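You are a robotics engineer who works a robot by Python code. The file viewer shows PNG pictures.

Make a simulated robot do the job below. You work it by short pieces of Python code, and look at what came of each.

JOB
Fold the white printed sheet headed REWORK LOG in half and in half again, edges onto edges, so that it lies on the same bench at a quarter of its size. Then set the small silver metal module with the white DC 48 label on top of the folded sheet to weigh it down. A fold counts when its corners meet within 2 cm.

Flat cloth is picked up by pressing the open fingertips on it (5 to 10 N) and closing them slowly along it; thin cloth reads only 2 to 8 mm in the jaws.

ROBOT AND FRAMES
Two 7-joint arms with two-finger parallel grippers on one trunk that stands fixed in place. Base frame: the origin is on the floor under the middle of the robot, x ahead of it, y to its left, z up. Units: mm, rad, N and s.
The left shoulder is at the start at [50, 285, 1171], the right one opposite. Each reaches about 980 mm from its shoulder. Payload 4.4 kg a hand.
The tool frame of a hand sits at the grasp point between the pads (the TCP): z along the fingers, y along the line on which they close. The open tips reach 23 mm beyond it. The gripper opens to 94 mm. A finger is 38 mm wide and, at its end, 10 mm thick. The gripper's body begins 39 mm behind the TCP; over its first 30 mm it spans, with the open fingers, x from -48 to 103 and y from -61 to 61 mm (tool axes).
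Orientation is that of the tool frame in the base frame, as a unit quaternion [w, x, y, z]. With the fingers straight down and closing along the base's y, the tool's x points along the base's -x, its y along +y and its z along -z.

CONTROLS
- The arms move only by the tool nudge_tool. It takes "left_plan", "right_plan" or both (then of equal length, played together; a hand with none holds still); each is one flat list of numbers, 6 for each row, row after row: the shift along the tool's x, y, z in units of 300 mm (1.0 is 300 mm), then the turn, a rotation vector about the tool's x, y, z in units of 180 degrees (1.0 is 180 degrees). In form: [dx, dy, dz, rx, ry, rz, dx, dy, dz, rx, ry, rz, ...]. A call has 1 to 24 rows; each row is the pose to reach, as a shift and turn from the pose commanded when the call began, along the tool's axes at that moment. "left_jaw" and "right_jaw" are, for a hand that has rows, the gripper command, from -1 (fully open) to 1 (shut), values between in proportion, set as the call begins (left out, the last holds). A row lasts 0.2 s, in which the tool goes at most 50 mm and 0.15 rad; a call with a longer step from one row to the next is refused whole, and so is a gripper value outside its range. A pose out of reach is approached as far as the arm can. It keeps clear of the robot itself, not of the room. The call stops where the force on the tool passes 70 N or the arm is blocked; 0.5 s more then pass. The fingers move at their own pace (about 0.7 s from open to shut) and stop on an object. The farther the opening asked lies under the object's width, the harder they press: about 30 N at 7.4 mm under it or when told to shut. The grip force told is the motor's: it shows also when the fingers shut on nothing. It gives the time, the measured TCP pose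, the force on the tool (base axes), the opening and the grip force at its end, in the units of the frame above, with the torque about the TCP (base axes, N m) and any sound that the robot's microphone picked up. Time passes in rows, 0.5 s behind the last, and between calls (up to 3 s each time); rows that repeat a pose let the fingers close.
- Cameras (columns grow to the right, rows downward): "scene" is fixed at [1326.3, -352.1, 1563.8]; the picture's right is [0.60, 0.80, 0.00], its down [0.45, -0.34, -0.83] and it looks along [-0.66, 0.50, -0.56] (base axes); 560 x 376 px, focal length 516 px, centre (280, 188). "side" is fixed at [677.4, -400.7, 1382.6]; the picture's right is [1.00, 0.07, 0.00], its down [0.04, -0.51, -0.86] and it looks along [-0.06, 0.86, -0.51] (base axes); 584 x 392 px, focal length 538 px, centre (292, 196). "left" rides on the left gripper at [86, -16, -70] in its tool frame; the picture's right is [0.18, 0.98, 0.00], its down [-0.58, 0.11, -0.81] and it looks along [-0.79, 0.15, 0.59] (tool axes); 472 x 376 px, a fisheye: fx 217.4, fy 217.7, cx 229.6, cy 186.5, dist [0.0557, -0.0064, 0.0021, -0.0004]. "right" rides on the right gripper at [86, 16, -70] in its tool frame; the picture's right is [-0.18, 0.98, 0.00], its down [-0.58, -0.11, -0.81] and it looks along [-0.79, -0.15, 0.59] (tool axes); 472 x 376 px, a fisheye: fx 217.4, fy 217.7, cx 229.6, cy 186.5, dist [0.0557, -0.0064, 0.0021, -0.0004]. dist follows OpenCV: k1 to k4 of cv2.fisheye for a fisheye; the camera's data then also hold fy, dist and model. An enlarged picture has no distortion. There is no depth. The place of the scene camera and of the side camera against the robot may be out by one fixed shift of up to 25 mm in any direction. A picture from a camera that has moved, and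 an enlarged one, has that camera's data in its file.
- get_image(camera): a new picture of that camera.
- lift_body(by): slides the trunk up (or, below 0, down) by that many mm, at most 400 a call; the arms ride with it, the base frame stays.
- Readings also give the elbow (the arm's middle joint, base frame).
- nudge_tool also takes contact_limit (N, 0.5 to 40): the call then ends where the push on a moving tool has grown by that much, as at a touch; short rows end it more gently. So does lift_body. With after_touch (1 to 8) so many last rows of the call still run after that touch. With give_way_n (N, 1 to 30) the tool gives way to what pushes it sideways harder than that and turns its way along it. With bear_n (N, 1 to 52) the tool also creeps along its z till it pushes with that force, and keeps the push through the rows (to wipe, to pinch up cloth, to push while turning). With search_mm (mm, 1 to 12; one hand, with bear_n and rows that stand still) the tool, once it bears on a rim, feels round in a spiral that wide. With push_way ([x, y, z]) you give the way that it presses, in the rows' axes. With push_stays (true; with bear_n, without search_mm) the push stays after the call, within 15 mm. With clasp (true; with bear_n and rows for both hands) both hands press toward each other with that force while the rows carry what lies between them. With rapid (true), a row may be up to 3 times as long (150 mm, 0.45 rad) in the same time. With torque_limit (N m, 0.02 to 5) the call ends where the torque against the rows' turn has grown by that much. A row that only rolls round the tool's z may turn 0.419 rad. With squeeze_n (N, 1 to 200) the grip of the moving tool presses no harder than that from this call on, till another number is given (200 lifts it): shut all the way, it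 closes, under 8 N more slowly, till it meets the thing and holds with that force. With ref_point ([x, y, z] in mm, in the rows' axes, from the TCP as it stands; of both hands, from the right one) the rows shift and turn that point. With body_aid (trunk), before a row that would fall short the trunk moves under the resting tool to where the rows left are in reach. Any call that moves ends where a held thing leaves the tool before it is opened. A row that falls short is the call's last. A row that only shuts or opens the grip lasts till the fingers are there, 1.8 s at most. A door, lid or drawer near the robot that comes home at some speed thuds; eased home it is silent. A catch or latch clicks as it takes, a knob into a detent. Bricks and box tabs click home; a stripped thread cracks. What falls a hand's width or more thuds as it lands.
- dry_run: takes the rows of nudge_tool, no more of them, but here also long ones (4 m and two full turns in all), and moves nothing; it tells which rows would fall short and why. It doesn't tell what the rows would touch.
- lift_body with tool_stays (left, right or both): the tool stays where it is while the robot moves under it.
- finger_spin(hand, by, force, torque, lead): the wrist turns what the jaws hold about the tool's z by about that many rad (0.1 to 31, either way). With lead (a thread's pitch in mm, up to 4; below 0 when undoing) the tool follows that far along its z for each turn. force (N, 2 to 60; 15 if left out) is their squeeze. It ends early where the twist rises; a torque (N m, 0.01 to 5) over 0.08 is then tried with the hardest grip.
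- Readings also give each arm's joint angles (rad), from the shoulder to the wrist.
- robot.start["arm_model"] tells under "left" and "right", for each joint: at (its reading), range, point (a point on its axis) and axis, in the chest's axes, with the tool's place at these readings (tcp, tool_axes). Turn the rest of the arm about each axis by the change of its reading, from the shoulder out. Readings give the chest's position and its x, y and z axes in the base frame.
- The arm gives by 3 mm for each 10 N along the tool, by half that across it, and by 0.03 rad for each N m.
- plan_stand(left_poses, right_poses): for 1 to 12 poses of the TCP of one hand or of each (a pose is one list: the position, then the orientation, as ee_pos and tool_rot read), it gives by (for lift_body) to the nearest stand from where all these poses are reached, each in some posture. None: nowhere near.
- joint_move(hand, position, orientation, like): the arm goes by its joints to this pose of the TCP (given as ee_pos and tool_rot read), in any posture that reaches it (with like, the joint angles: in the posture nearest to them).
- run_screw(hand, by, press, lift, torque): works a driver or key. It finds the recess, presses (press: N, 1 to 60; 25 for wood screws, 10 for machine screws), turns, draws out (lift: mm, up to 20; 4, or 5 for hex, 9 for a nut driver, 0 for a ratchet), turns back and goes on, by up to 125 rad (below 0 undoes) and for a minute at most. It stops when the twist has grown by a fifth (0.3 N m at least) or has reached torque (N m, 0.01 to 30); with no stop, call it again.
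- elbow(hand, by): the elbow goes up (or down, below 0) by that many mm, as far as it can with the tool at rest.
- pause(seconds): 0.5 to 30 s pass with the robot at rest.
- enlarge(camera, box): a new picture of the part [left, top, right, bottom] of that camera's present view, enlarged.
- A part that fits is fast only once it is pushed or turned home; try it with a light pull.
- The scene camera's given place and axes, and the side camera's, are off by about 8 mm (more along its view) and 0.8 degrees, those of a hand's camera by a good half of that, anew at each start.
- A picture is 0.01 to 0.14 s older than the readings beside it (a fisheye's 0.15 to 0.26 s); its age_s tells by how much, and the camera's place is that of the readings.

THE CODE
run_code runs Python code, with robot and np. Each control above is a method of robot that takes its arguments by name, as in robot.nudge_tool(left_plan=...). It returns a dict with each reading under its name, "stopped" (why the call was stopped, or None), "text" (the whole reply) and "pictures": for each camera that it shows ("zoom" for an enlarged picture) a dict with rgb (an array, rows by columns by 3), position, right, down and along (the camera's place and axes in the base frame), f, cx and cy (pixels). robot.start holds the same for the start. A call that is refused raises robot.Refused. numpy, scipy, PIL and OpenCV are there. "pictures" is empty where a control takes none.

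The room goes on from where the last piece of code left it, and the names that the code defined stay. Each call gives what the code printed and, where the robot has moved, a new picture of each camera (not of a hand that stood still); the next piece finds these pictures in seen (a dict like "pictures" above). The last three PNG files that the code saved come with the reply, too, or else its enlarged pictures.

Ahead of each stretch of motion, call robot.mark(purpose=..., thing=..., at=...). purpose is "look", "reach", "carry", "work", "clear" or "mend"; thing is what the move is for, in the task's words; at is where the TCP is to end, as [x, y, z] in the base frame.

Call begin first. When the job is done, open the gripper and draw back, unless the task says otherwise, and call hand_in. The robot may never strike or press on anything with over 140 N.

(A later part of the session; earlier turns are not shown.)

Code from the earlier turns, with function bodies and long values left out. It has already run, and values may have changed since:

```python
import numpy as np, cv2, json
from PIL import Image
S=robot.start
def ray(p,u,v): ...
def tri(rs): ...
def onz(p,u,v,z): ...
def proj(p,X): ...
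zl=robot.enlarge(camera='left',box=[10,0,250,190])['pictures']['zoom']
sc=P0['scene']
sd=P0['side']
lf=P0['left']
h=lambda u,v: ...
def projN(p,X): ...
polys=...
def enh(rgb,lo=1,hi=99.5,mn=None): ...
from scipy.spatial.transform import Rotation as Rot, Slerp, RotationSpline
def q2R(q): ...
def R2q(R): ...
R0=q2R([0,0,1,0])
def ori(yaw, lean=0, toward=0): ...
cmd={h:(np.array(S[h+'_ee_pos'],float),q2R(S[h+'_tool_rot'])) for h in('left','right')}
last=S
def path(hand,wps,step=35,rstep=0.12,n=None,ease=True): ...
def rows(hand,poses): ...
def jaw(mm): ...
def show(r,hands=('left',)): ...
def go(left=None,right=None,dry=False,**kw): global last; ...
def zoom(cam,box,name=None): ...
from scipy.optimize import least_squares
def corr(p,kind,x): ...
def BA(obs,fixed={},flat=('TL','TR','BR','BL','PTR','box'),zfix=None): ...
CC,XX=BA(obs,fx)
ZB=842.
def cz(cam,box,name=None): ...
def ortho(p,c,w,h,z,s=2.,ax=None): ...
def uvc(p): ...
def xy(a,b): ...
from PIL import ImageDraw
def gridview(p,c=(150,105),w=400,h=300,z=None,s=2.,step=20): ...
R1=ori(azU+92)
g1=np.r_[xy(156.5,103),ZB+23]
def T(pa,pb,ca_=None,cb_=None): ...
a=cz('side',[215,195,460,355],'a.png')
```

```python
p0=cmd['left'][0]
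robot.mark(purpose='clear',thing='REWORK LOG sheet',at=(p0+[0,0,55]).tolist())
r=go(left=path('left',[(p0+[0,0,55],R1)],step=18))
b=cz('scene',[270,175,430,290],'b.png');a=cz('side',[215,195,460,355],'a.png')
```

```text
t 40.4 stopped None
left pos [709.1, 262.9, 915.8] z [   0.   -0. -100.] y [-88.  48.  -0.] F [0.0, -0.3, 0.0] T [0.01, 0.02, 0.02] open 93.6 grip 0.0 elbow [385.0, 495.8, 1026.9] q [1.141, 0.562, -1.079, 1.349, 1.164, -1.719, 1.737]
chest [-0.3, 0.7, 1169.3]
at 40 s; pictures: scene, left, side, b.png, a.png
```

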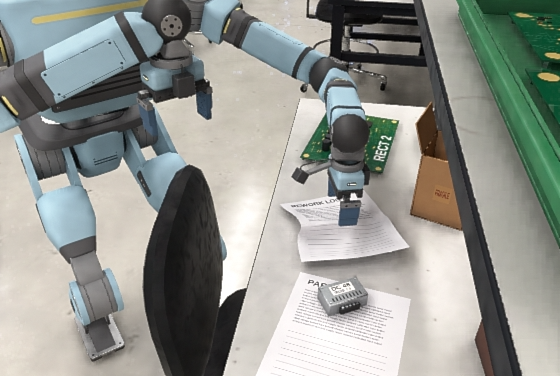

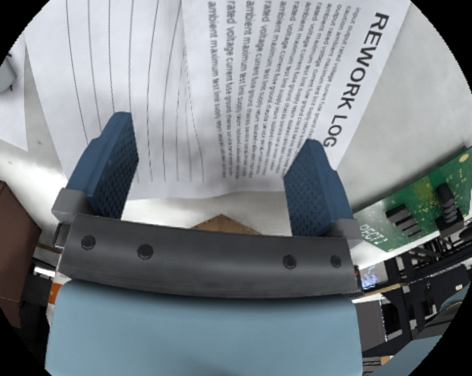

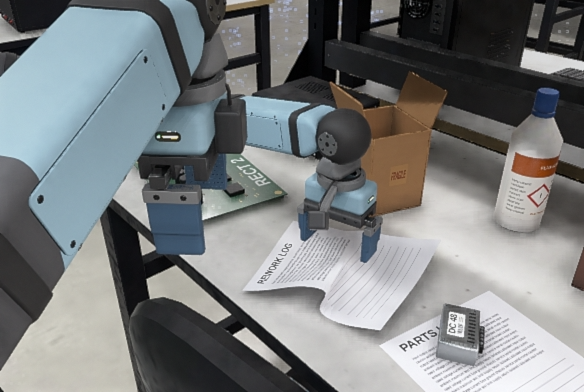

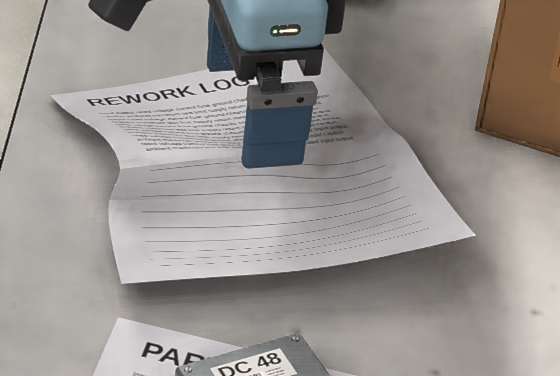

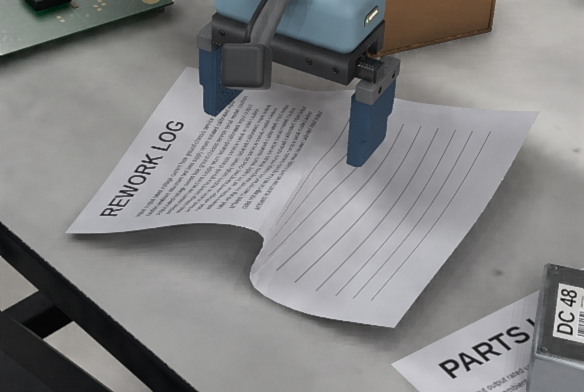

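```python
print('TL',T((65,233),(50,94)),'BL',T((394,327),(122,283)),'BR',T((540,112),(476,237)))
s1=cz('side',[235,255,345,330]);s2=cz('side',[310,270,420,345]);s3=cz('side',[345,225,455,300]);s4=cz('side',[255,205,365,280])
Image.fromarray(np.vstack([np.hstack([s4['rgb'],s3['rgb']]),np.hstack([s1['rgb'],s2['rgb']])])).save('a.png')
t1=cz('scene',[272,180,352,234]);t2=cz('scene',[340,180,420,234]);t3=cz('scene',[272,222,352,276]);t4=cz('scene',[340,222,420,276])
Image.fromarray(np.vstack([np.hstack([t1['rgb'],t2['rgb']]),np.hstack([t3['rgb'],t4['rgb']])])).save('b.png')
c=cz('left',[20,0,420,220],'c.png')
```

```text
TL (array([ 60.2, -22.6,   4.1]), 0.5) BL (array([281.5,  -0.1,  26.3]), 0.2) BR (array([280.9, 213.5,  47.1]), 0.8)
at 40 s; pictures: a.png, b.png, c.png
```

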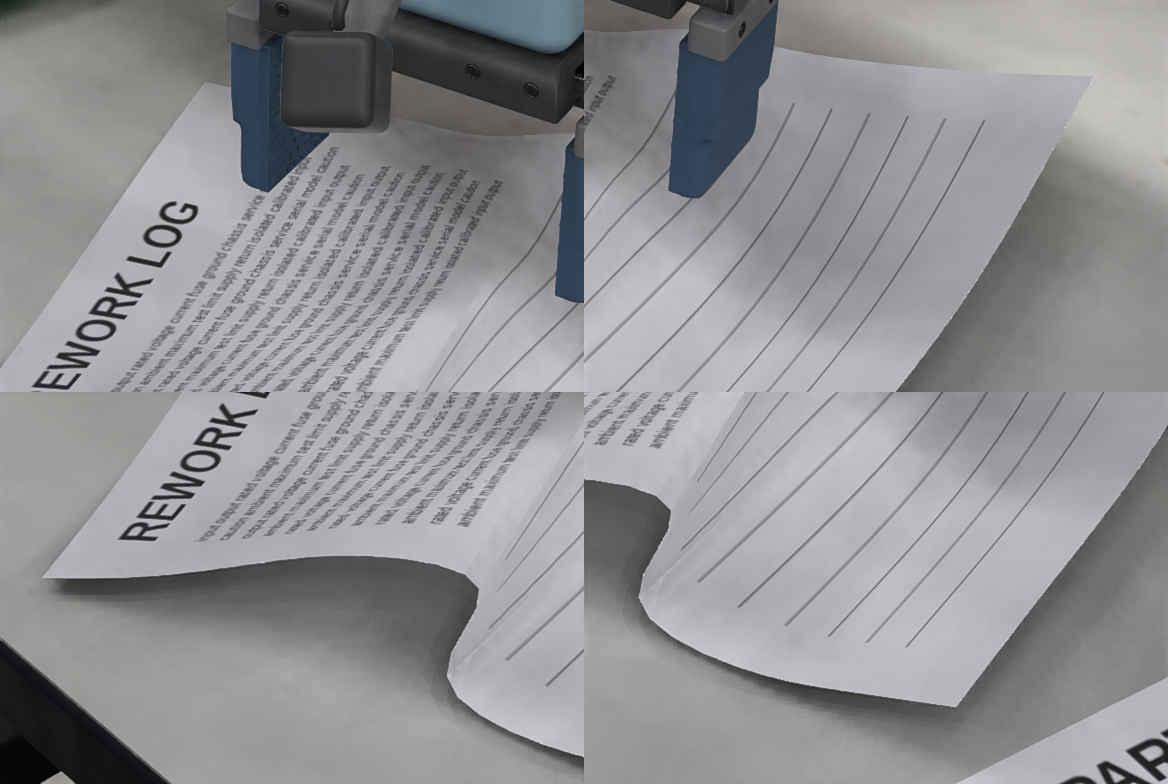

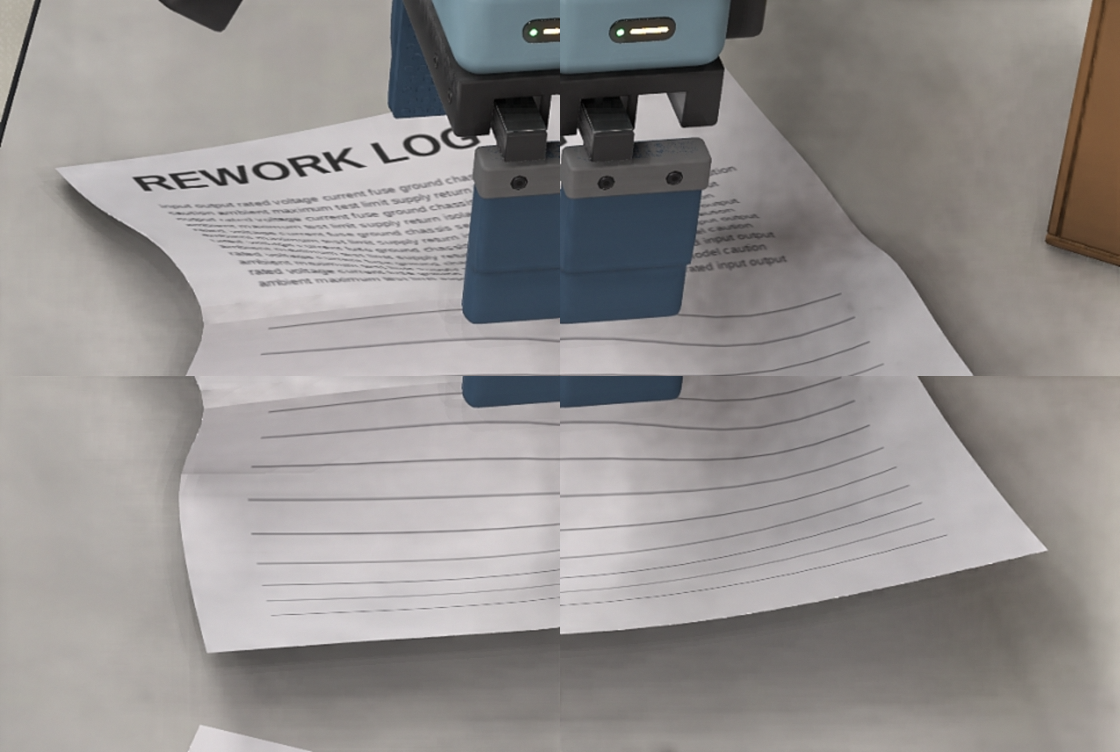

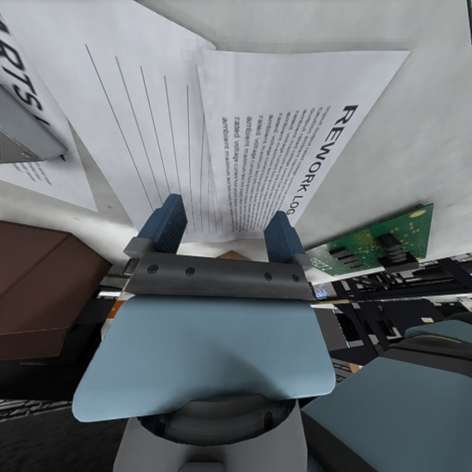

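```python
for p,q in zip([(115,89),(105,121),(98,157),(115,190),(154,215),(201,234),(245,244),(283,250),(322,255)],[(269,35),(262,61),(251,91),(248,123),(252,157),(257,187),(263,209),(267,224),(271,239)]):print(T(p,q,s2,t3))
print('mount',T((74,105),(204,32),s2,t3),'valley',T((56,205),(181,100),s2,t3))
print('right ends')
for p,q in zip([(210,103),(247,109),(285,113),(323,116),(361,119),(400,120)],[(309,49),(323,71),(337,90),(349,109),(362,127),(374,143),(387,159)][1:]):print(T(p,q,s3,t4))
def curve(ca_,pa,cb_,pb):
    # match two image polylines of one edge by epipolar search
    pb=np.array(pb,float);d=np.r_[0,np.cumsum(np.linalg.norm(np.diff(pb,axis=0),axis=1))];tt=np.linspace(0,d[-1],200)
    q=np.c_[np.interp(tt,d,pb[:,0]),np.interp(tt,d,pb[:,1])]
    for p in pa:
        res=[tri([ray(ca_,*p),ray(cb_,*k)]) for k in q];e=[np.linalg.norm(np.cross(x[0]-ray(ca_,*p)[0],ray(ca_,*p)[1])) for x in res]
        i=int(np.argmin(e));x=res[i][0];print(p,np.r_[uvc(x),x[2]-ZB],round(e[i],1))
print('bottom edge');curve(b,[(122,283),(200,279),(280,273),(340,264),(410,251),(476,237)],a,[(394,327),(430,272),(462,228),(490,193),(515,155),(540,112)])
print('front edge');curve(s1,[(44,185),(130,185),(230,175),(330,164),(420,169),(465,184)],t1,[(57,168),(85,200),(125,225),(165,252),(193,285),(204,322)])
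print('top edge');curve(a,[(65,233),(95,195),(128,153),(160,105),(187,66)],b,[(50,94),(130,86),(205,73),(270,61),(330,52)])
print('TR',uvc(onz(a,187,66,ZB+3)))
```

```text
(array([186. ,  30.4,  33.4]), 0.1)
(array([183.9,  29. ,  21.8]), 0.1)
(array([183.8,  26.2,  10.3]), 0.1)
(array([190.6,  24.5,   3.1]), 0.2)
(array([203.8,  24. ,   0.9]), 0.2)
(array([219.2,  23.3,   2.5]), 0.2)
(array([233. ,  23. ,   6.2]), 0.1)
(array([244.7,  22.3,  10.9]), 0.1)
(array([256.6,  21.6,  15.8]), 0.1)
mount (array([184.7,  11.5,  37.6]), 2.1) valley (array([183.3,   4.8,   8. ]), 0.2)
right ends
(array([192.7, 193.5,  13.9]), 0.4)
(array([205.1, 194.1,  16.5]), 0.2)
(array([218.1, 193.8,  20.2]), 0.4)
(array([230.7, 193.9,  24. ]), 0.5)
(array([243.2, 193.4,  28.4]), 0.4)
(array([255.6, 193.1,  33.2]), 0.5)
bottom edge
(122, 283) [281.9  -0.1  27.1] 0.1
(200, 279) [277.9  47.8  22.7] 0.1
(280, 273) [276.5  96.9  22.3] 0.0
(340, 264) [280.1 132.2  30.2] 0.1
(410, 251) [280.8 174.   37.9] 0.0
(476, 237) [279.4 214.   44.6] 0.1
front edge
(44, 185) [ 59.5 -21.2   2.3] 0.0
(130, 185) [ 88.4 -16.6  13. ] 0.0
(230, 175) [118.4  -8.4  25.4] 0.0
(330, 164) [147.3  -0.5  37.7] 0.0
(420, 169) [171.5   7.9  41.6] 0.0
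(465, 184) [185.1   9.4  41.7] 0.0
top edge
(65, 233) [ 60.2 -22.6   4.1] 0.5
(95, 195) [49.  22.6 -0.9] 0.0
(128, 153) [37.8 74.5 -2.9] 0.0
(160, 105) [ 19.  139.6  -6.7] 0.0
(187, 66) [  6.6 193.9  -7.5] 1.5
TR [ 13.9 182.8]
at 40 s; pictures: none, as the robot has not moved
```

```python
kinds=['scene','side','right','left']
g=np.stack(np.meshgrid(np.arange(380,900,8),np.arange(-350,200,8),np.arange(760,1120,8),indexing='ij'),-1).reshape(-1,3).astype(float)
ok=np.ones(len(g),bool);cnt=np.zeros(len(g))
for (p,pl),k in zip(polys,kinds):
    p=corr(p,k,CC[k])
    H,W=p['rgb'].shape[:2];m=np.zeros((H,W),np.uint8);cv2.fillPoly(m,[pl.astype(np.int32)],1);m=cv2.dilate(m,np.ones((7,7),np.uint8))
    uv,fr=projN(p,g);ins=fr&(uv[:,0]>=0)&(uv[:,0]<W-1)&(uv[:,1]>=0)&(uv[:,1]<H-1)
    v=np.ones(len(g),bool);v[ins]=m[uv[ins,1].astype(int),uv[ins,0].astype(int)]>0
    ok&=v;cnt+=ins
chair=g[ok&(cnt>=2)]
ed=np.array([onz(corr(sc,'scene',CC['scene']),*p,ZB)[:2] for p in [(299,98),(265,230),(229,376)]]+[onz(corr(zl,'left',CC['left']),*p,ZB)[:2] for p in [(308,0),(215,240)]])
print(ed,ed.sum(1))
E=np.array([1,-1])/2**.5;N=np.array([1,1])/2**.5;O=np.array([503,235.])
def st(p): d=np.array(p)[...,:2]-O; return np.stack([d@E,d@N],-1)
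def bxy(s,t): return O+s*E+t*N
cst=st(chair)
for z in range(780,1100,30):
    k=(chair[:,2]>=z)&(chair[:,2]<z+30)
    if k.any():
        s0=cst[k,0].min();kk=k&(cst[:,0]<s0+60)
        print(z,'s',round(s0),round(cst[k,0].max()),'t near end',cst[kk,1].min().round(),cst[kk,1].max().round(),'t all',cst[k,1].min().round(),cst[k,1].max().round())
for n,p in [('pcb',onz(corr(lf,'left',CC['left']),265.5,68,ZB+6)),('pcb2',onz(corr(sc,'scene',CC['scene']),300,158.5,ZB+6)),('box',XX['box']),('box2',onz(corr(lf,'left',CC['left']),276,119,ZB)),('box3',onz(corr(sd,'side',CC['side']),421,205.5,ZB))]: print(n,p,st(p),uvc(p))
AM=S['arm_model']
def fk(hand,q,chest=(0,0,1170)):
    m=AM[hand];R=np.eye(3);t=np.zeros(3);pts=[]
    for i in range(7):
        p=np.array(m['point'][i]);ax=np.array(m['axis'][i]);ax=ax/np.linalg.norm(ax)
        pts.append(R@p+t)
        Ri=Rot.from_rotvec(ax*(q[i]-m['at'][i])).as_matrix()
        t=t+R@(p-Ri@p);R=R@Ri
    return R@np.array(m['tcp'])+t+chest,Rot.from_matrix(R@np.array(m['tool_axes']).T),np.array(pts)+chest
print(fk('left',last['left_joint angles'])[0],last['left_ee_pos'])
```

```text
[[ 126.9  600.4]
 [ 616.9  126.6]
 [ 884.4 -128.6]
 [ 435.7  298.7]
 [ 589.1  149.3]] [727.3 743.5 755.8 734.4 738.4]
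780 s 4 626 t near end -167.0 -122.0 t all -184.0 -48.0
810 s 16 610 t near end -167.0 -122.0 t all -184.0 -54.0
840 s 27 587 t near end -173.0 -122.0 t all -190.0 -65.0
870 s 33 530 t near end -173.0 -122.0 t all -195.0 -71.0
900 s 55 525 t near end -178.0 -127.0 t all -195.0 -76.0
930 s 78 513 t near end -184.0 -127.0 t all -190.0 -88.0
960 s 106 485 t near end -184.0 -122.0 t all -184.0 -93.0
990 s 146 440 t near end -178.0 -127.0 t all -178.0 -105.0
1020 s 214 406 t near end -161.0 -133.0 t all -161.0 -127.0
pcb [611.7 490.8 848. ] [-104.   257.8] [-43.7 247.9]
pcb2 [433.6 365.7 848. ] [-141.5   43.3] [-132.9   49.4]
box [765.2 425.2 842. ] [ 50.9 319.9] [121.8 269.9]
box2 [709.3 542.6 842. ] [-71.6 363.3] [ 13.7 342.3]
box3 [870.1 477.3 842. ] [ 88.3 431. ] [185.4 368.3]
[708.8 262.6 916.7] [709.1, 262.9, 915.8]
at 40 s; pictures: none, as the robot has not moved
```

```python
from scipy.spatial import cKDTree
ch2=np.vstack([chair,chair+[0,0,12]]);KT=cKDTree(ch2)
def P3(s,t,h): return np.r_[bxy(s,t),ZB+h]
def sth(p): return np.r_[st(p),p[2]-ZB]
def ik(hand,p,R,q0,elz=None,chest=(0,0,1170)):
    rg=np.array(AM[hand]['range'])
    def f(q):
        t,r,pts=fk(hand,q,chest)
        e=[*(t-p),*((r*R.inv()).as_rotvec()*300),*((q-q0)*0.5)]
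        if elz is not None:e.append((pts[3][2]-elz)*0.2)
        return e
    s=least_squares(f,np.clip(q0,rg[:,0]+1e-3,rg[:,1]-1e-3),bounds=(rg[:,0],rg[:,1]))
    return s.x,np.linalg.norm(s.fun[:6])
def clear(hand,q,chest=(0,0,1170)):
    t,r,pts=fk(hand,q,chest)
    seg=lambda a,b:a+np.linspace(0,1,25)[:,None]*(b-a)
    return dict(upper=round(KT.query(seg(pts[1],pts[3]))[0].min()-70),fore=round(KT.query(seg(pts[3],pts[5]))[0].min()-55),hand=round(KT.query(seg(pts[5],t))[0].min()-65),cam=round(KT.query(t+r.apply([86,16 if hand=='right' else -16,-70]))[0]-25))
def tipTCP(tip,R,off=(0,0,23)): return np.array(tip)-R.apply(off)
qr=np.array(last['right_joint angles']);print('now',clear('right',qr))
for yaw,lean,tw in [(45,45,45),(25,45,25),(10,40,10)]:
  Rr=ori(yaw,lean,tw);pr=tipTCP(P3(-42,45,0),Rr,(19,0,23))
  for elz in (None,1080,1150,1220):
    q=qr.copy()
    for a_ in np.linspace(0,1,7)[1:]:
        q,e=ik('right',cmd['right'][0]*(1-a_)+pr*a_,Slerp([0,1],Rot.concatenate([R0,Rr]))(a_),q,None if elz is None else 1175*(1-a_)+elz*a_)
    print(yaw,lean,elz,round(e,1),np.round(q,2).tolist(),sth(fk('right',q)[2][3]),clear('right',q))
```

```text
now {'upper': 282, 'fore': 178, 'hand': 36, 'cam': 169}
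45 45 None 0.0 [1.24, -0.2, -1.7, 1.42, -2.57, 1.01, -2.03] [ 248.3 -343.7  194.2] {'upper': 96, 'fore': -6, 'hand': 78, 'cam': 81}
45 45 1080 0.0 [1.36, -0.22, -1.82, 1.42, -2.5, 0.94, -1.91] [ 249.5 -330.4  238. ] {'upper': 100, 'fore': 5, 'hand': 78, 'cam': 81}
45 45 1150 0.0 [1.54, -0.28, -2.0, 1.42, -2.41, 0.82, -1.71] [ 234.1 -311.8  308. ] {'upper': 119, 'fore': 29, 'hand': 78, 'cam': 81}
45 45 1220 0.0 [1.73, -0.39, -2.2, 1.42, -2.33, 0.66, -1.48] [ 193.3 -296.8  378. ] {'upper': 160, 'fore': 60, 'hand': 78, 'cam': 81}
25 45 None 0.0 [1.29, -0.29, -1.77, 1.36, -2.6, 1.24, -1.67] [ 218.1 -320.5  215.5] {'upper': 80, 'fore': 14, 'hand': 105, 'cam': 114}
25 45 1080 0.0 [1.35, -0.3, -1.83, 1.36, -2.55, 1.2, -1.61] [ 217.3 -314.1  238. ] {'upper': 84, 'fore': 21, 'hand': 105, 'cam': 114}
25 45 1150 0.0 [1.54, -0.37, -2.01, 1.36, -2.39, 1.08, -1.44] [ 200.5 -296.9  308. ] {'upper': 109, 'fore': 49, 'hand': 105, 'cam': 114}
25 45 1220 3.3 [1.63, -0.4, -2.09, 1.37, -2.31, 1.01, -1.37] [ 188.5 -292.1  340.6] {'upper': 130, 'fore': 65, 'hand': 103, 'cam': 112}
10 40 None 0.0 [1.32, -0.37, -1.78, 1.26, -2.47, 1.39, -1.51] [ 189.5 -305.1  227.8] {'upper': 72, 'fore': 27, 'hand': 126, 'cam': 146}
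10 40 1080 0.0 [1.35, -0.38, -1.8, 1.26, -2.44, 1.37, -1.49] [ 189.1 -302.5  238. ] {'upper': 75, 'fore': 31, 'hand': 126, 'cam': 146}
10 40 1150 3.2 [1.47, -0.4, -1.92, 1.27, -2.3, 1.28, -1.4] [ 185.5 -293.3  283.5] {'upper': 93, 'fore': 50, 'hand': 124, 'cam': 143}
10 40 1220 9.0 [1.52, -0.4, -1.96, 1.29, -2.25, 1.24, -1.36] [ 187.  -292.2  301.5] {'upper': 103, 'fore': 57, 'hand': 119, 'cam': 139}
at 40 s; pictures: none, as the robot has not moved
```

```python
def track(hand,q,p0,Ra,p1,Rb,chest,n=6,elz=None):
    for a_ in np.linspace(0,1,n+1)[1:]:
        q,e=ik(hand,p0*(1-a_)+p1*a_,Slerp([0,1],Rot.concatenate([Ra,Rb]))(a_),q,elz,chest)
    return q,e
rg=np.array(AM['right']['range'])
for cz_ in (1170,1270):
  for s_ in (-45,-80):
    for az,lean,side in [(45,60,90),(45,60,-90),(45,75,90),(45,75,-90),(30,60,-90),(30,60,90),(45,90,-90),(55,65,-90)]:
        Rr=ori(az+side,lean,az);pr=tipTCP(P3(s_,25,8),Rr)
        q,e=track('right',qr.copy(),cmd['right'][0],R0,pr,Rr,(0,0,cz_))
        print(cz_,s_,az,lean,side,'err',round(e,1),np.round(q,2).tolist(),'elb',sth(fk('right',q,(0,0,cz_))[2][3]).round(),list(clear('right',q,(0,0,cz_)).values()))
```

```text
1170 -45 45 60 90 err 1.1 [1.75, -0.4, -2.31, 1.58, -2.86, 0.84, -2.51] elb [ 188. -296.  384.] [164, 39, 33, 43]
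1170 -45 45 60 -90 err 1.1 [1.75, -0.4, -2.31, 1.58, -2.86, 0.84, 0.63] elb [ 188. -296.  384.] [164, 39, 33, 163]
1170 -45 45 75 90 err 65.7 [1.73, -0.4, -2.26, 1.59, -2.86, 1.01, -2.55] elb [ 188. -295.  375.] [157, 52, 48, 44]
1170 -45 45 75 -90 err 65.7 [1.73, -0.4, -2.26, 1.59, -2.86, 1.01, 0.6] elb [ 188. -295.  375.] [157, 52, 48, 176]
1170 -45 30 60 -90 err 0.0 [1.41, -0.28, -2.0, 1.54, -2.86, 1.2, 0.25] elb [ 232. -317.  255.] [94, 27, 63, 188]
1170 -45 30 60 90 err 0.0 [1.55, -0.35, -2.13, 1.54, -2.76, 1.15, -2.72] elb [ 209. -300.  311.] [112, 44, 63, 39]
1170 -45 45 90 -90 err 8.8 [-0.02, -0.4, -0.71, 1.51, -2.86, 0.21, -2.16] elb [ -71. -557.  -54.] [339, -2, -15, 130]
1170 -45 55 65 -90 err 31.5 [0.65, -0.07, -1.2, 1.58, -2.86, 0.79, -1.18] elb [ 195. -471.   -0.] [211, -21, -10, 130]
1170 -80 45 60 90 err 0.0 [1.59, -0.35, -2.16, 1.56, -2.86, 0.93, -2.76] elb [ 209. -300.  323.] [120, 45, 62, 60]
1170 -80 45 60 -90 err 0.0 [1.59, -0.35, -2.16, 1.56, -2.86, 0.93, 0.38] elb [ 209. -300.  323.] [120, 45, 62, 191]
1170 -80 45 75 90 err 65.5 [1.67, -0.4, -2.2, 1.58, -2.86, 1.03, -2.64] elb [ 189. -293.  353.] [139, 64, 71, 59]
1170 -80 45 75 -90 err 65.5 [1.67, -0.4, -2.2, 1.58, -2.86, 1.03, 0.5] elb [ 189. -293.  353.] [139, 64, 71, 198]
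1170 -80 30 60 -90 err 0.0 [1.38, -0.34, -1.99, 1.51, -2.86, 1.24, 0.23] elb [ 207. -308.  244.] [82, 38, 90, 215]
1170 -80 30 60 90 err 0.0 [1.51, -0.4, -2.1, 1.51, -2.76, 1.19, -2.76] elb [ 188. -293.  296.] [100, 56, 90, 56]
1170 -80 45 90 -90 err 20.6 [-0.04, -0.4, -0.76, 1.5, -2.86, 0.17, -2.16] elb [ -78. -563.  -54.] [346, 20, 8, 152]
1170 -80 55 65 -90 err 38.3 [1.5, -0.25, -2.04, 1.56, -2.86, 0.78, 0.1] elb [ 245. -319.  291.] [115, 24, 53, 184]
1270 -45 45 60 90 err 29.4 [1.5, -0.4, -2.34, 1.41, -2.86, 0.83, -2.67] elb [ 190. -294.  389.] [167, 52, 51, 52]
1270 -45 45 60 -90 err 29.4 [1.5, -0.4, -2.34, 1.41, -2.86, 0.83, 0.47] elb [ 190. -294.  389.] [167, 52, 51, 176]
1270 -45 45 75 90 err 99.8 [1.52, -0.4, -2.31, 1.44, -2.86, 0.95, -2.66] elb [ 190. -294.  394.] [171, 64, 61, 53]
1270 -45 45 75 -90 err 24.5 [-0.02, -0.4, -0.64, 1.38, -2.86, 0.31, -2.18] elb [ -71. -558.   46.] [344, 6, -7, 131]
1270 -45 30 60 -90 err 6.7 [1.39, -0.4, -2.27, 1.37, -2.86, 1.08, 0.49] elb [ 185. -299.  347.] [140, 58, 64, 189]
1270 -45 30 60 90 err 6.7 [1.39, -0.4, -2.27, 1.37, -2.86, 1.08, -2.65] elb [ 185. -299.  347.] [140, 58, 64, 40]
1270 -45 45 90 -90 err 0.0 [0.05, -0.33, -0.76, 1.28, -2.76, -0.03, -2.15] elb [ -35. -559.   36.] [332, 5, -7, 137]
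1270 -45 55 65 -90 err 16.9 [0.06, -0.4, -0.64, 1.41, -2.86, 0.63, -2.17] elb [ -50. -538.   48.] [318, -3, -13, 129]
1270 -80 45 60 90 err 28.6 [1.43, -0.4, -2.26, 1.39, -2.86, 0.87, -2.78] elb [ 186. -297.  362.] [149, 66, 75, 68]
1270 -80 45 60 -90 err 28.6 [1.43, -0.4, -2.26, 1.39, -2.86, 0.87, 0.36] elb [ 186. -297.  362.] [149, 66, 75, 200]
1270 -80 45 75 90 err 101.5 [1.47, -0.4, -2.25, 1.43, -2.86, 0.96, -2.74] elb [ 188. -295.  376.] [158, 77, 81, 65]
1270 -80 45 75 -90 err 35.9 [-0.04, -0.4, -0.69, 1.36, -2.86, 0.27, -2.18] elb [ -77. -564.   46.] [351, 26, 13, 151]
1270 -80 30 60 -90 err 17.4 [1.32, -0.4, -2.18, 1.36, -2.86, 1.12, 0.38] elb [ 179. -303.  322.] [127, 71, 90, 213]
1270 -80 30 60 90 err 17.4 [1.32, -0.4, -2.18, 1.36, -2.86, 1.12, -2.76] elb [ 179. -303.  322.] [127, 71, 90, 56]
1270 -80 45 90 -90 err 0.0 [-0.0, -0.38, -0.77, 1.26, -2.78, -0.05, -2.2] elb [ -63. -559.   43.] [341, 36, 24, 167]
1270 -80 55 65 -90 err 27.7 [0.04, -0.4, -0.69, 1.39, -2.86, 0.59, -2.14] elb [ -54. -541.   47.] [322, 16, 6, 150]
at 40 s; pictures: none, as the robot has not moved
```

```python
def gs(p,c=(80,130),w=480,h=340,z=0,s=2.,step=20):
    im=Image.fromarray(ortho(p,bxy(*c),w,h,ZB+z,s,ax=E));d=ImageDraw.Draw(im,'RGBA')
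    for a in range(int(np.ceil((c[0]-w/2)/step))*step,int(c[0]+w/2),step):
        x=(a-c[0]+w/2)*s;d.line([(x,0),(x,h*s)],fill=(255,0,0,110 if a%100==0 else 35))
        if a%(2*step)==0:d.text((x+2,2),str(a),fill=(255,255,0,255))
    for b in range(int(np.ceil((c[1]-h/2)/step))*step,int(c[1]+h/2),step):
        y=(c[1]+h/2-b)*s;d.line([(0,y),(w*s,y)],fill=(255,0,0,110 if b%100==0 else 35))
        if b%(2*step)==0:d.text((2,y-11),str(b),fill=(255,255,0,255))
    return im
def TS(ca_,pa,cb_,pb):
    x,e=tri([ray(ca_,*pa),ray(cb_,*pb)]);return sth(x),e[0]
seq=[(P3(67,145,50),ori(-18)),(P3(67,145,23),ori(-18)),(P3(-10,133,23),ori(-42)),(P3(-10,133,80),ori(-42)),(P3(110,125,100),ori(-90,10,135)),(P3(190,120,45),ori(-135,22,135)),(P3(150,128,130),ori(-135,10,135)),(P3(20,128,120),ori(-135,20,-45)),(P3(-55,128,28),ori(-135,35,-45))]
for i in range(2,len(seq)+1): print(i,end=' ');go(left=seq[:i],dry=True) if i in(3,6,9) else None
q=np.array(last['left_joint angles']);p0,Ra=cmd['left']
for p1,Rb in seq:
    q,e=track('left',q,p0,Ra,p1,Rb,(0,0,1170),n=4);p0,Ra=p1,Rb
    print(round(e,1),np.round(q,2).tolist(),fk('left',q)[2][3].round())
gs(corr(sc,'scene',CC['scene']),c=(40,150),w=560,h=400,s=1.6).save('a.png')
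gs(corr(lf,'left',CC['left']),c=(40,150),w=560,h=400,s=1.6).save('b.png')
```

```text
2 3 every row is in reach
4 5 6 left hand would fall short: row 6 (row 6: joint 6, 7 at its end (1 is at the shoulder); short by 26.0 mm and 1.536 rad; another posture of the arm reaches the last pose; with body_aid the robot looks for a place from which the rows are in reach)
7 8 9 left hand would fall short: row 6, 7, 8, 9 (row 6: joint 6, 7 at its end (1 is at the shoulder); short by 26.0 mm and 1.536 rad; another posture of the arm reaches the last pose; with body_aid the robot looks for a place from which the rows are in reach)
0.0 [1.13, 0.73, -1.2, 1.55, 1.25, -1.63, 0.44] [ 349.  550. 1038.]
0.0 [1.1, 0.72, -1.22, 1.53, 1.22, -1.59, 0.43] [ 346.  548. 1028.]
0.0 [1.07, 0.91, -1.24, 1.74, 1.26, -1.55, 0.05] [ 293.  604. 1043.]
0.0 [1.14, 0.92, -1.2, 1.77, 1.32, -1.64, 0.06] [ 297.  608. 1063.]
0.0 [1.31, 0.59, -1.32, 1.43, 1.34, -1.81, -0.76] [ 399.  501. 1081.]
0.0 [1.34, 0.29, -1.47, 0.99, 1.34, -1.86, -1.66] [ 448.  384. 1079.]
0.0 [1.39, 0.5, -1.36, 1.3, 1.38, -1.82, -1.57] [ 423.  468. 1105.]
0.0 [1.17, 0.99, -1.19, 1.85, 1.36, -1.32, -1.55] [ 279.  626. 1080.]
0.0 [0.9, 1.22, -1.21, 1.96, 1.32, -0.79, -1.67] [ 180.  674. 1076.]
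at 40 s; pictures: scene, side, a.png, b.png
```

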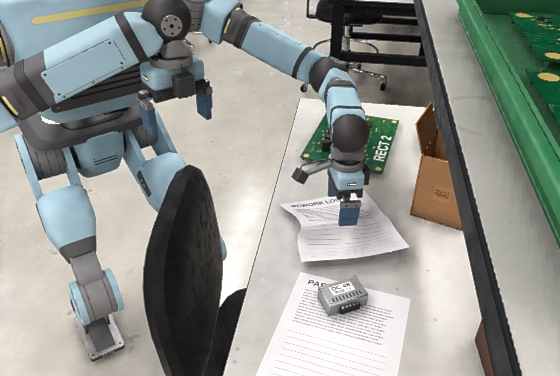

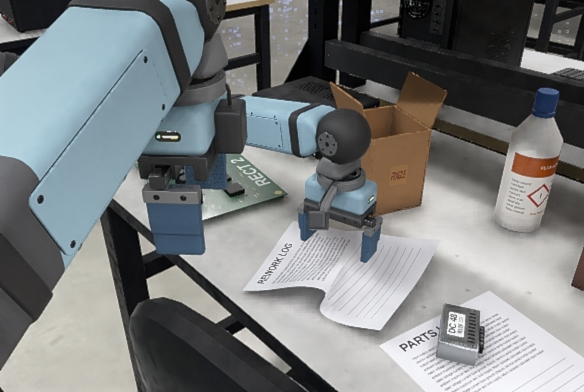

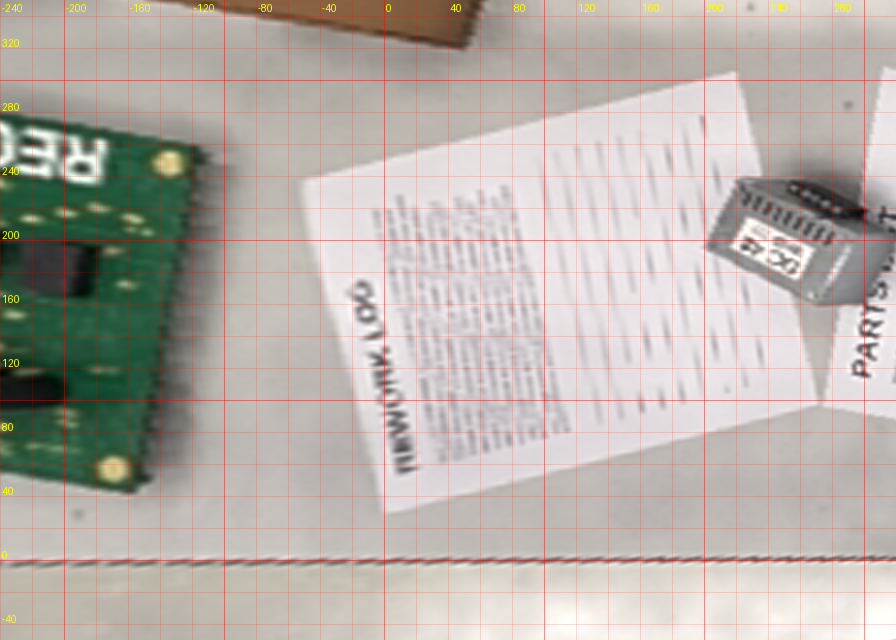

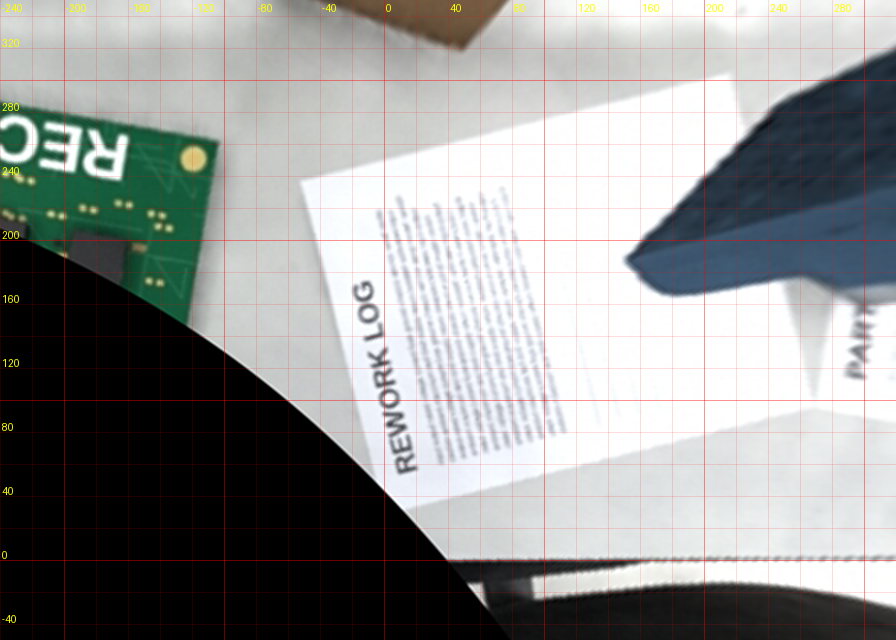

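```python
def run(hand,poses,**kw):
    # play poses; split into calls of 24 rows
    r=None
    while poses:
        part,poses=poses[:24],poses[24:]
        r=go(**{hand:part},**kw)
        if r['stopped']: break
        kw={k:v for k,v in kw.items() if not k.endswith('_jaw')}
    return r
Ra=ori(-18);pa=P3(67,145,23)
robot.mark(purpose='reach',thing='top half of the REWORK LOG sheet',at=pa.tolist())
r=run('left',path('left',[(P3(85,150,62),ori(10)),(pa+[0,0,8],Ra)],step=22,rstep=0.14),squeeze_n=200)
r=go(left=[(pa+[0,0,dz],Ra) for dz in (4,1,-1,-3,-5)],contact_limit=4)
pb=P3(-20,129,23);Rb=ori(-42)
robot.mark(purpose='carry',thing='REWORK LOG sheet, slid to where both hands reach it',at=pb.tolist())
pb[2]=cmd['left'][0][2]
r=go(left=[cmd['left']]+path('left',[(pb,Rb)],step=12),bear_n=4)
print(sth(r['left_ee_pos']))
```

```text
t 43.1 stopped None
left pos [652.3, 293.2, 868.6] z [  -0.   -1. -100.] y [30. 95. -1.] F [0.4, 0.1, -0.1] T [0.02, -0.04, 0.0] open 93.6 grip 0.1 elbow [348.3, 549.7, 1030.8] q [1.107, 0.726, -1.215, 1.534, 1.232, -1.588, 0.433]
chest [-0.3, 0.6, 1169.7]
t 44.1 stopped stopped in row 2 (left hand): the force on the tool changed by as much as was asked; the commanded pose now lies on the row's line, as far along as the tool got
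left pos [653.9, 293.3, 866.5] z [  -0.   -1. -100.] y [30. 95. -1.] F [-0.5, 0.1, 0.0] T [-0.02, -0.01, -0.01] open 93.6 grip 0.1 elbow [344.8, 553.1, 1026.1] q [1.103, 0.724, -1.215, 1.531, 1.229, -1.587, 0.433]
chest [-0.5, 0.6, 1169.7]
t 46.6 stopped None
left pos [578.9, 340.0, 865.2] z [   0.    0. -100.] y [67. 74.  0.] F [0.5, 0.3, 3.3] T [-0.03, -0.05, 0.02] open 93.6 grip 0.1 elbow [286.0, 610.0, 1042.1] q [1.045, 0.93, -1.225, 1.768, 1.255, -1.543, 0.049]
chest [-0.5, 0.4, 1169.7]
[-20.6 127.9  23.2]
at 47 s; pictures: scene, left, side
```

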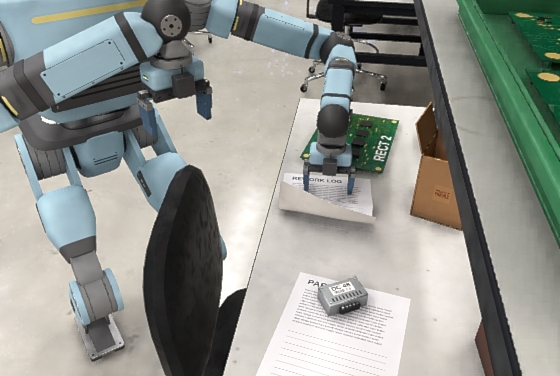

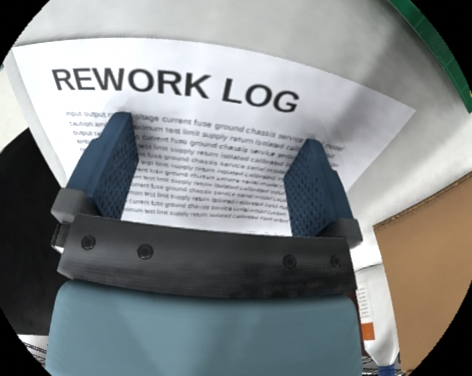

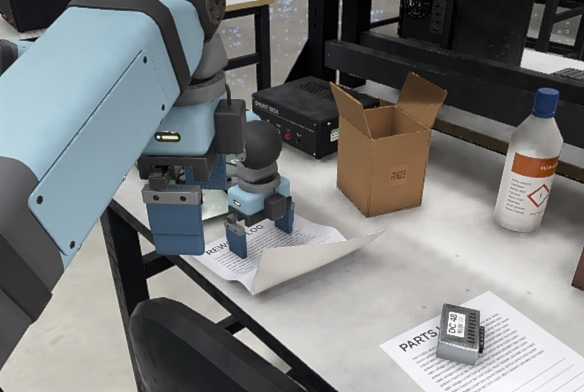

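```python
a=cz('side',[180,195,400,315],'a.png');b=cz('scene',[262,150,392,237],'b.png')
gs(corr(seen['left'],'left',CC['left']),c=(20,130),w=300,h=300,s=2).save('c.png')
```

```text
at 47 s; pictures: a.png, b.png, c.png
```

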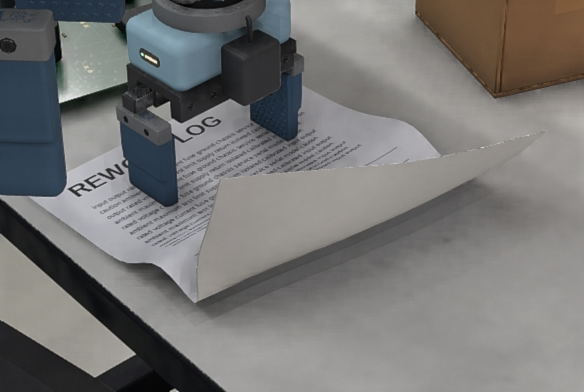

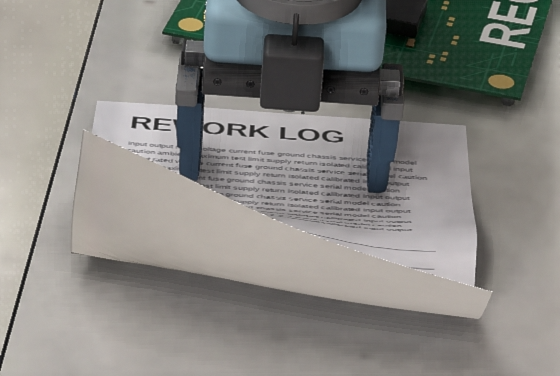

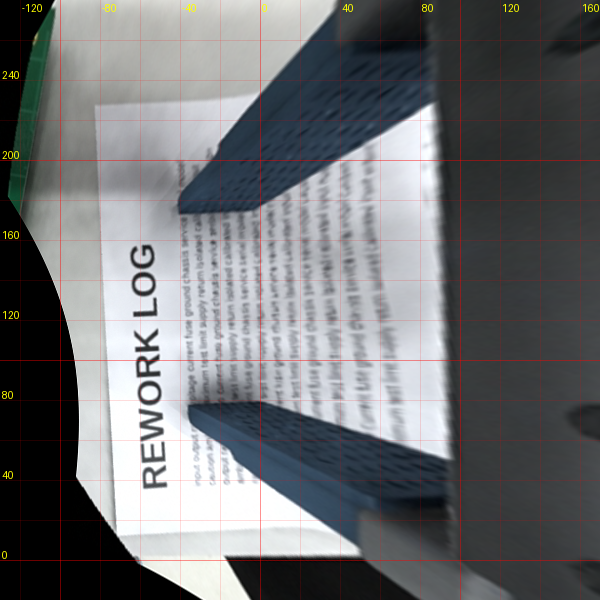

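```python
def curve(ca_,pa,cb_,pb):
    pb=np.array(pb,float);d=np.r_[0,np.cumsum(np.linalg.norm(np.diff(pb,axis=0),axis=1))];tt=np.linspace(0,d[-1],200)
    q=np.c_[np.interp(tt,d,pb[:,0]),np.interp(tt,d,pb[:,1])];out=[]
    for p in pa:
        res=[tri([ray(ca_,*p),ray(cb_,*k)]) for k in q];e=[np.linalg.norm(np.cross(x[0]-ray(ca_,*p)[0],ray(ca_,*p)[1])) for x in res]
        i=int(np.argmin(e));x=res[i][0];print(p,sth(x),round(e[i],1));out.append(sth(x))
    return out
print('BL',TS(a,(220,178),b,(84,129)),'BR',TS(a,(546,130),b,(493,292)),'valley',TS(a,(198,301),b,(72,252)))
print('TL',sth(onz(b,95,100,ZB)),sth(onz(a,29,197,ZB)),'TR',sth(onz(b,466,126,ZB)))
_=curve(b,[(84,129),(150,164),(220,196),(290,226),(360,252),(430,275),(493,292)],a,[(220,178),(280,172),(340,168),(400,163),(450,155),(500,143),(546,130)])
print([sth(onz(a,*p,ZB)) for p in [(120,259),(160,265),(198,301)]])
```

```text
BL (array([106.6,  31.8, 101.7]), 0.3) BR (array([158.3, 237.2,  65.5]), 0.5) valley (array([91.9, 23.7, 12.7]), 0.1)
TL [-74.2  11.1   0. ] [-69.6  11.8   0. ] TR [-82.4 227.9   0. ]
(84, 129) [113.8  32.7 106.3] 0.0
(150, 164) [143.   69.3 109.4] 0.0
(220, 196) [149.3 104.1  99.1] 0.0
(290, 226) [203.5 140.2 125. ] 0.0
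(360, 252) [141.6 172.9  68.8] 0.5
(430, 275) [109.3 209.   34.7] 0.5
(493, 292) [ 54.6 245.5 -14.3] 0.0
[array([19.3, 20. ,  0. ]), array([39.7, 34.7,  0. ]), array([80.1, 32.1,  0. ])]
at 47 s; pictures: none, as the robot has not moved
```

```python
Rr=ori(-60,60,30)
print(Rr.apply([0,1,0]),Rr.apply([1,0,0]))
ylow=-np.sign(Rr.apply([0,1,0])[2])
def rpin(s,t,h,R=Rr): return tipTCP(P3(s,t,h),R,(0,ylow*8,22))
sl=Slerp([0,1],Rot.concatenate([R0,Rr]))
plR=path('right',[(P3(110,-95,285),sl(0.45)),(rpin(-25,-5,130),sl(0.95))],step=36,rstep=0.135)
def sim(hand,poses,q=None,chest=None,every=2):
    q=np.array(last[hand+'_joint angles']) if q is None else q
    chest=last['chest position'] if chest is None else chest
    for i,(p,R) in enumerate(poses):
        q,e=ik(hand,p,R,q,None,chest)
        if i%every==0 or i==len(poses)-1: print(i,round(e,1),np.round(q,2).tolist(),sth(fk(hand,q,chest)[2][3]).round(),list(clear(hand,q,chest).values()))
    return q
ext=[(rpin(-30,20,h),Rr) for h in (90,50)]+[(rpin(-32,33,0),Rr)]
q=sim('right',plR+ext);print(len(plR))
go(right=plR+ext,dry=True)
```

```text
[0.4 0.3 0.9] [-0.5  0.9 -0. ]
0 0.0 [1.56, 0.28, -1.21, 1.63, -1.58, 1.88, -1.76] [ 406. -469.  330.] [278, 178, 38, 172]
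2 0.0 [1.52, 0.25, -1.19, 1.73, -1.69, 1.73, -1.49] [ 398. -457.  312.] [260, 172, 55, 179]
4 0.0 [1.47, 0.2, -1.2, 1.82, -1.88, 1.6, -1.21] [ 384. -440.  292.] [235, 156, 69, 189]
6 0.0 [1.41, 0.12, -1.25, 1.86, -2.13, 1.52, -0.94] [ 362. -416.  267.] [201, 135, 82, 200]
8 0.0 [1.32, 0.02, -1.34, 1.87, -2.45, 1.46, -0.68] [ 329. -393.  228.] [159, 100, 86, 202]
10 0.0 [1.21, -0.08, -1.46, 1.79, -2.8, 1.43, -0.42] [ 283. -373.  181.] [126, 57, 94, 211]
12 0.0 [1.34, -0.17, -1.72, 1.65, -2.86, 1.31, -0.05] [ 266. -343.  230.] [108, 40, 92, 211]
14 0.0 [1.41, -0.26, -2.0, 1.5, -2.86, 1.16, 0.23] [ 236. -320.  254.] [96, 17, 56, 185]
12
every row is in reach
at 47 s; pictures: scene, side
```

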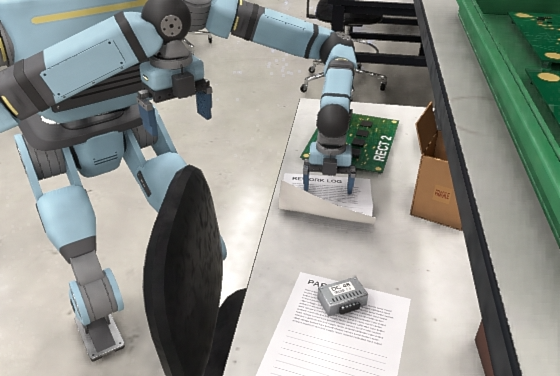

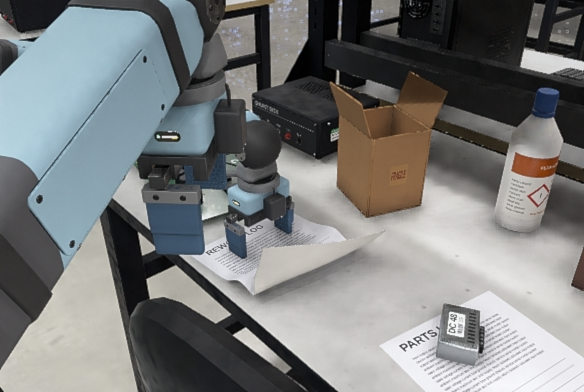

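```python
Rr=ori(-63,57,27);sl=Slerp([0,1],Rot.concatenate([R0,Rr]))
plR=path('right',[(P3(110,-95,285),sl(0.45)),(rpin(-32,5,100,Rr),Rr)],step=38,rstep=0.135)
robot.mark(purpose='reach',thing='near top corner of the REWORK LOG sheet, to hold it down',at=rpin(-36,33,0,Rr).tolist())
r=go(right=plR,right_jaw=jaw(2))
print(sth(r['right_elbow']),clear('right',r['right_joint angles'],r['chest position']))
```

```text
t 50.0 stopped None
right pos [470.9, 256.2, 960.3] z [ 75.  38. -54.] y [48. 25. 84.] F [0.6, 0.0, -0.4] T [0.01, -0.01, 0.0] open 2.6 grip 0.1 elbow [454.2, -193.1, 1082.9] q [1.367, -0.176, -1.712, 1.674, -2.782, 1.382, -0.024]
chest [-1.5, 0.5, 1170.2]
[ 268.2 -337.2  240.9] {'upper': 110, 'fore': 54, 'hand': 98, 'cam': 218}
at 50 s; pictures: scene, right, side
```

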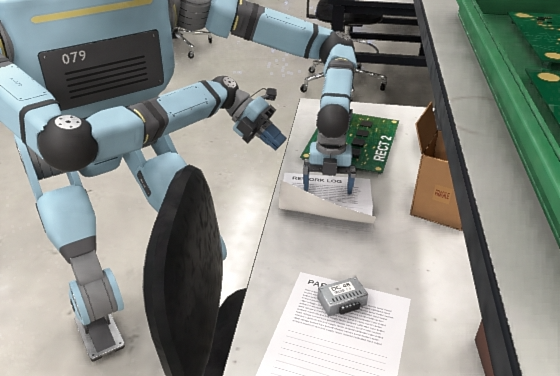

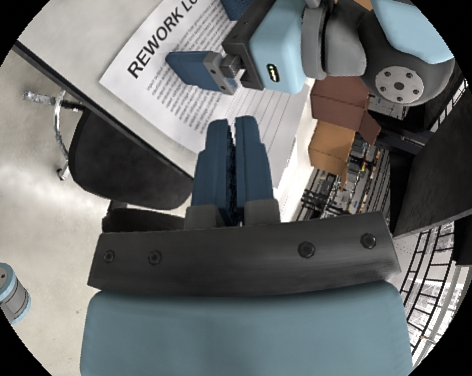

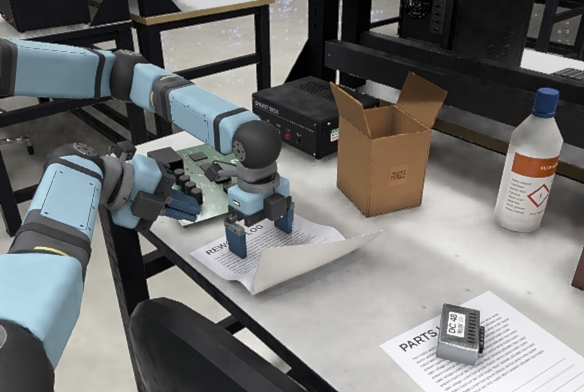

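```python
dn=[(rpin(-32-4*f,5+28*min(1,f*1.4),100*(1-f),Rr),Rr) for f in np.linspace(0.2,1,5)]
q=sim('right',dn)
q2,e=ik('right',*cmd['right'],np.array(last['right_joint angles']),1150,last['chest position'])
print(np.round(q2,2).tolist(),e);q=sim('right',dn,q=q2)
```

```text
0 0.0 [1.34, -0.18, -1.74, 1.64, -2.8, 1.35, -0.02] [ 259. -339.  233.] [106, 43, 92, 212]
2 0.0 [1.3, -0.21, -1.78, 1.54, -2.85, 1.29, 0.0] [ 245. -337.  214.] [95, 23, 83, 207]
4 0.0 [1.3, -0.24, -1.88, 1.48, -2.86, 1.23, 0.09] [ 234. -330.  214.] [89, 15, 69, 195]
[1.53, -0.21, -1.84, 1.68, -2.67, 1.31, 0.14] 0.00023505242259855562
0 0.0 [1.51, -0.22, -1.86, 1.64, -2.69, 1.29, 0.15] [ 253. -324.  296.] [123, 63, 92, 212]
2 0.0 [1.45, -0.26, -1.91, 1.54, -2.74, 1.24, 0.16] [ 239. -320.  272.] [105, 39, 83, 207]
4 0.0 [1.39, -0.28, -1.96, 1.48, -2.8, 1.2, 0.19] [ 229. -319.  248.] [92, 21, 69, 195]
at 50 s; pictures: none, as the robot has not moved
```

```python
r=go(right=path('right',[(rpin(-37,27,45,Rr),Rr),(rpin(-38,33,10,Rr),Rr)],step=20))
print(sth(r['right_elbow']),clear('right',r['right_joint angles'],r['chest position']))
a=cz('side',[120,170,340,320],'a.png')
```

```text
t 51.6 stopped None
right pos [485.1, 278.0, 870.0] z [ 75.  38. -54.] y [48. 25. 84.] F [-0.1, 0.1, 0.2] T [-0.03, -0.01, 0.02] open 2.6 grip 0.1 elbow [438.0, -165.8, 1059.8] q [1.312, -0.248, -1.871, 1.492, -2.847, 1.243, 0.084]
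chest [-1.0, -1.2, 1169.8]
[ 237.4 -329.4  217.8] {'upper': 90, 'fore': 18, 'hand': 73, 'cam': 199}
at 52 s; pictures: scene, right, side, a.png
```

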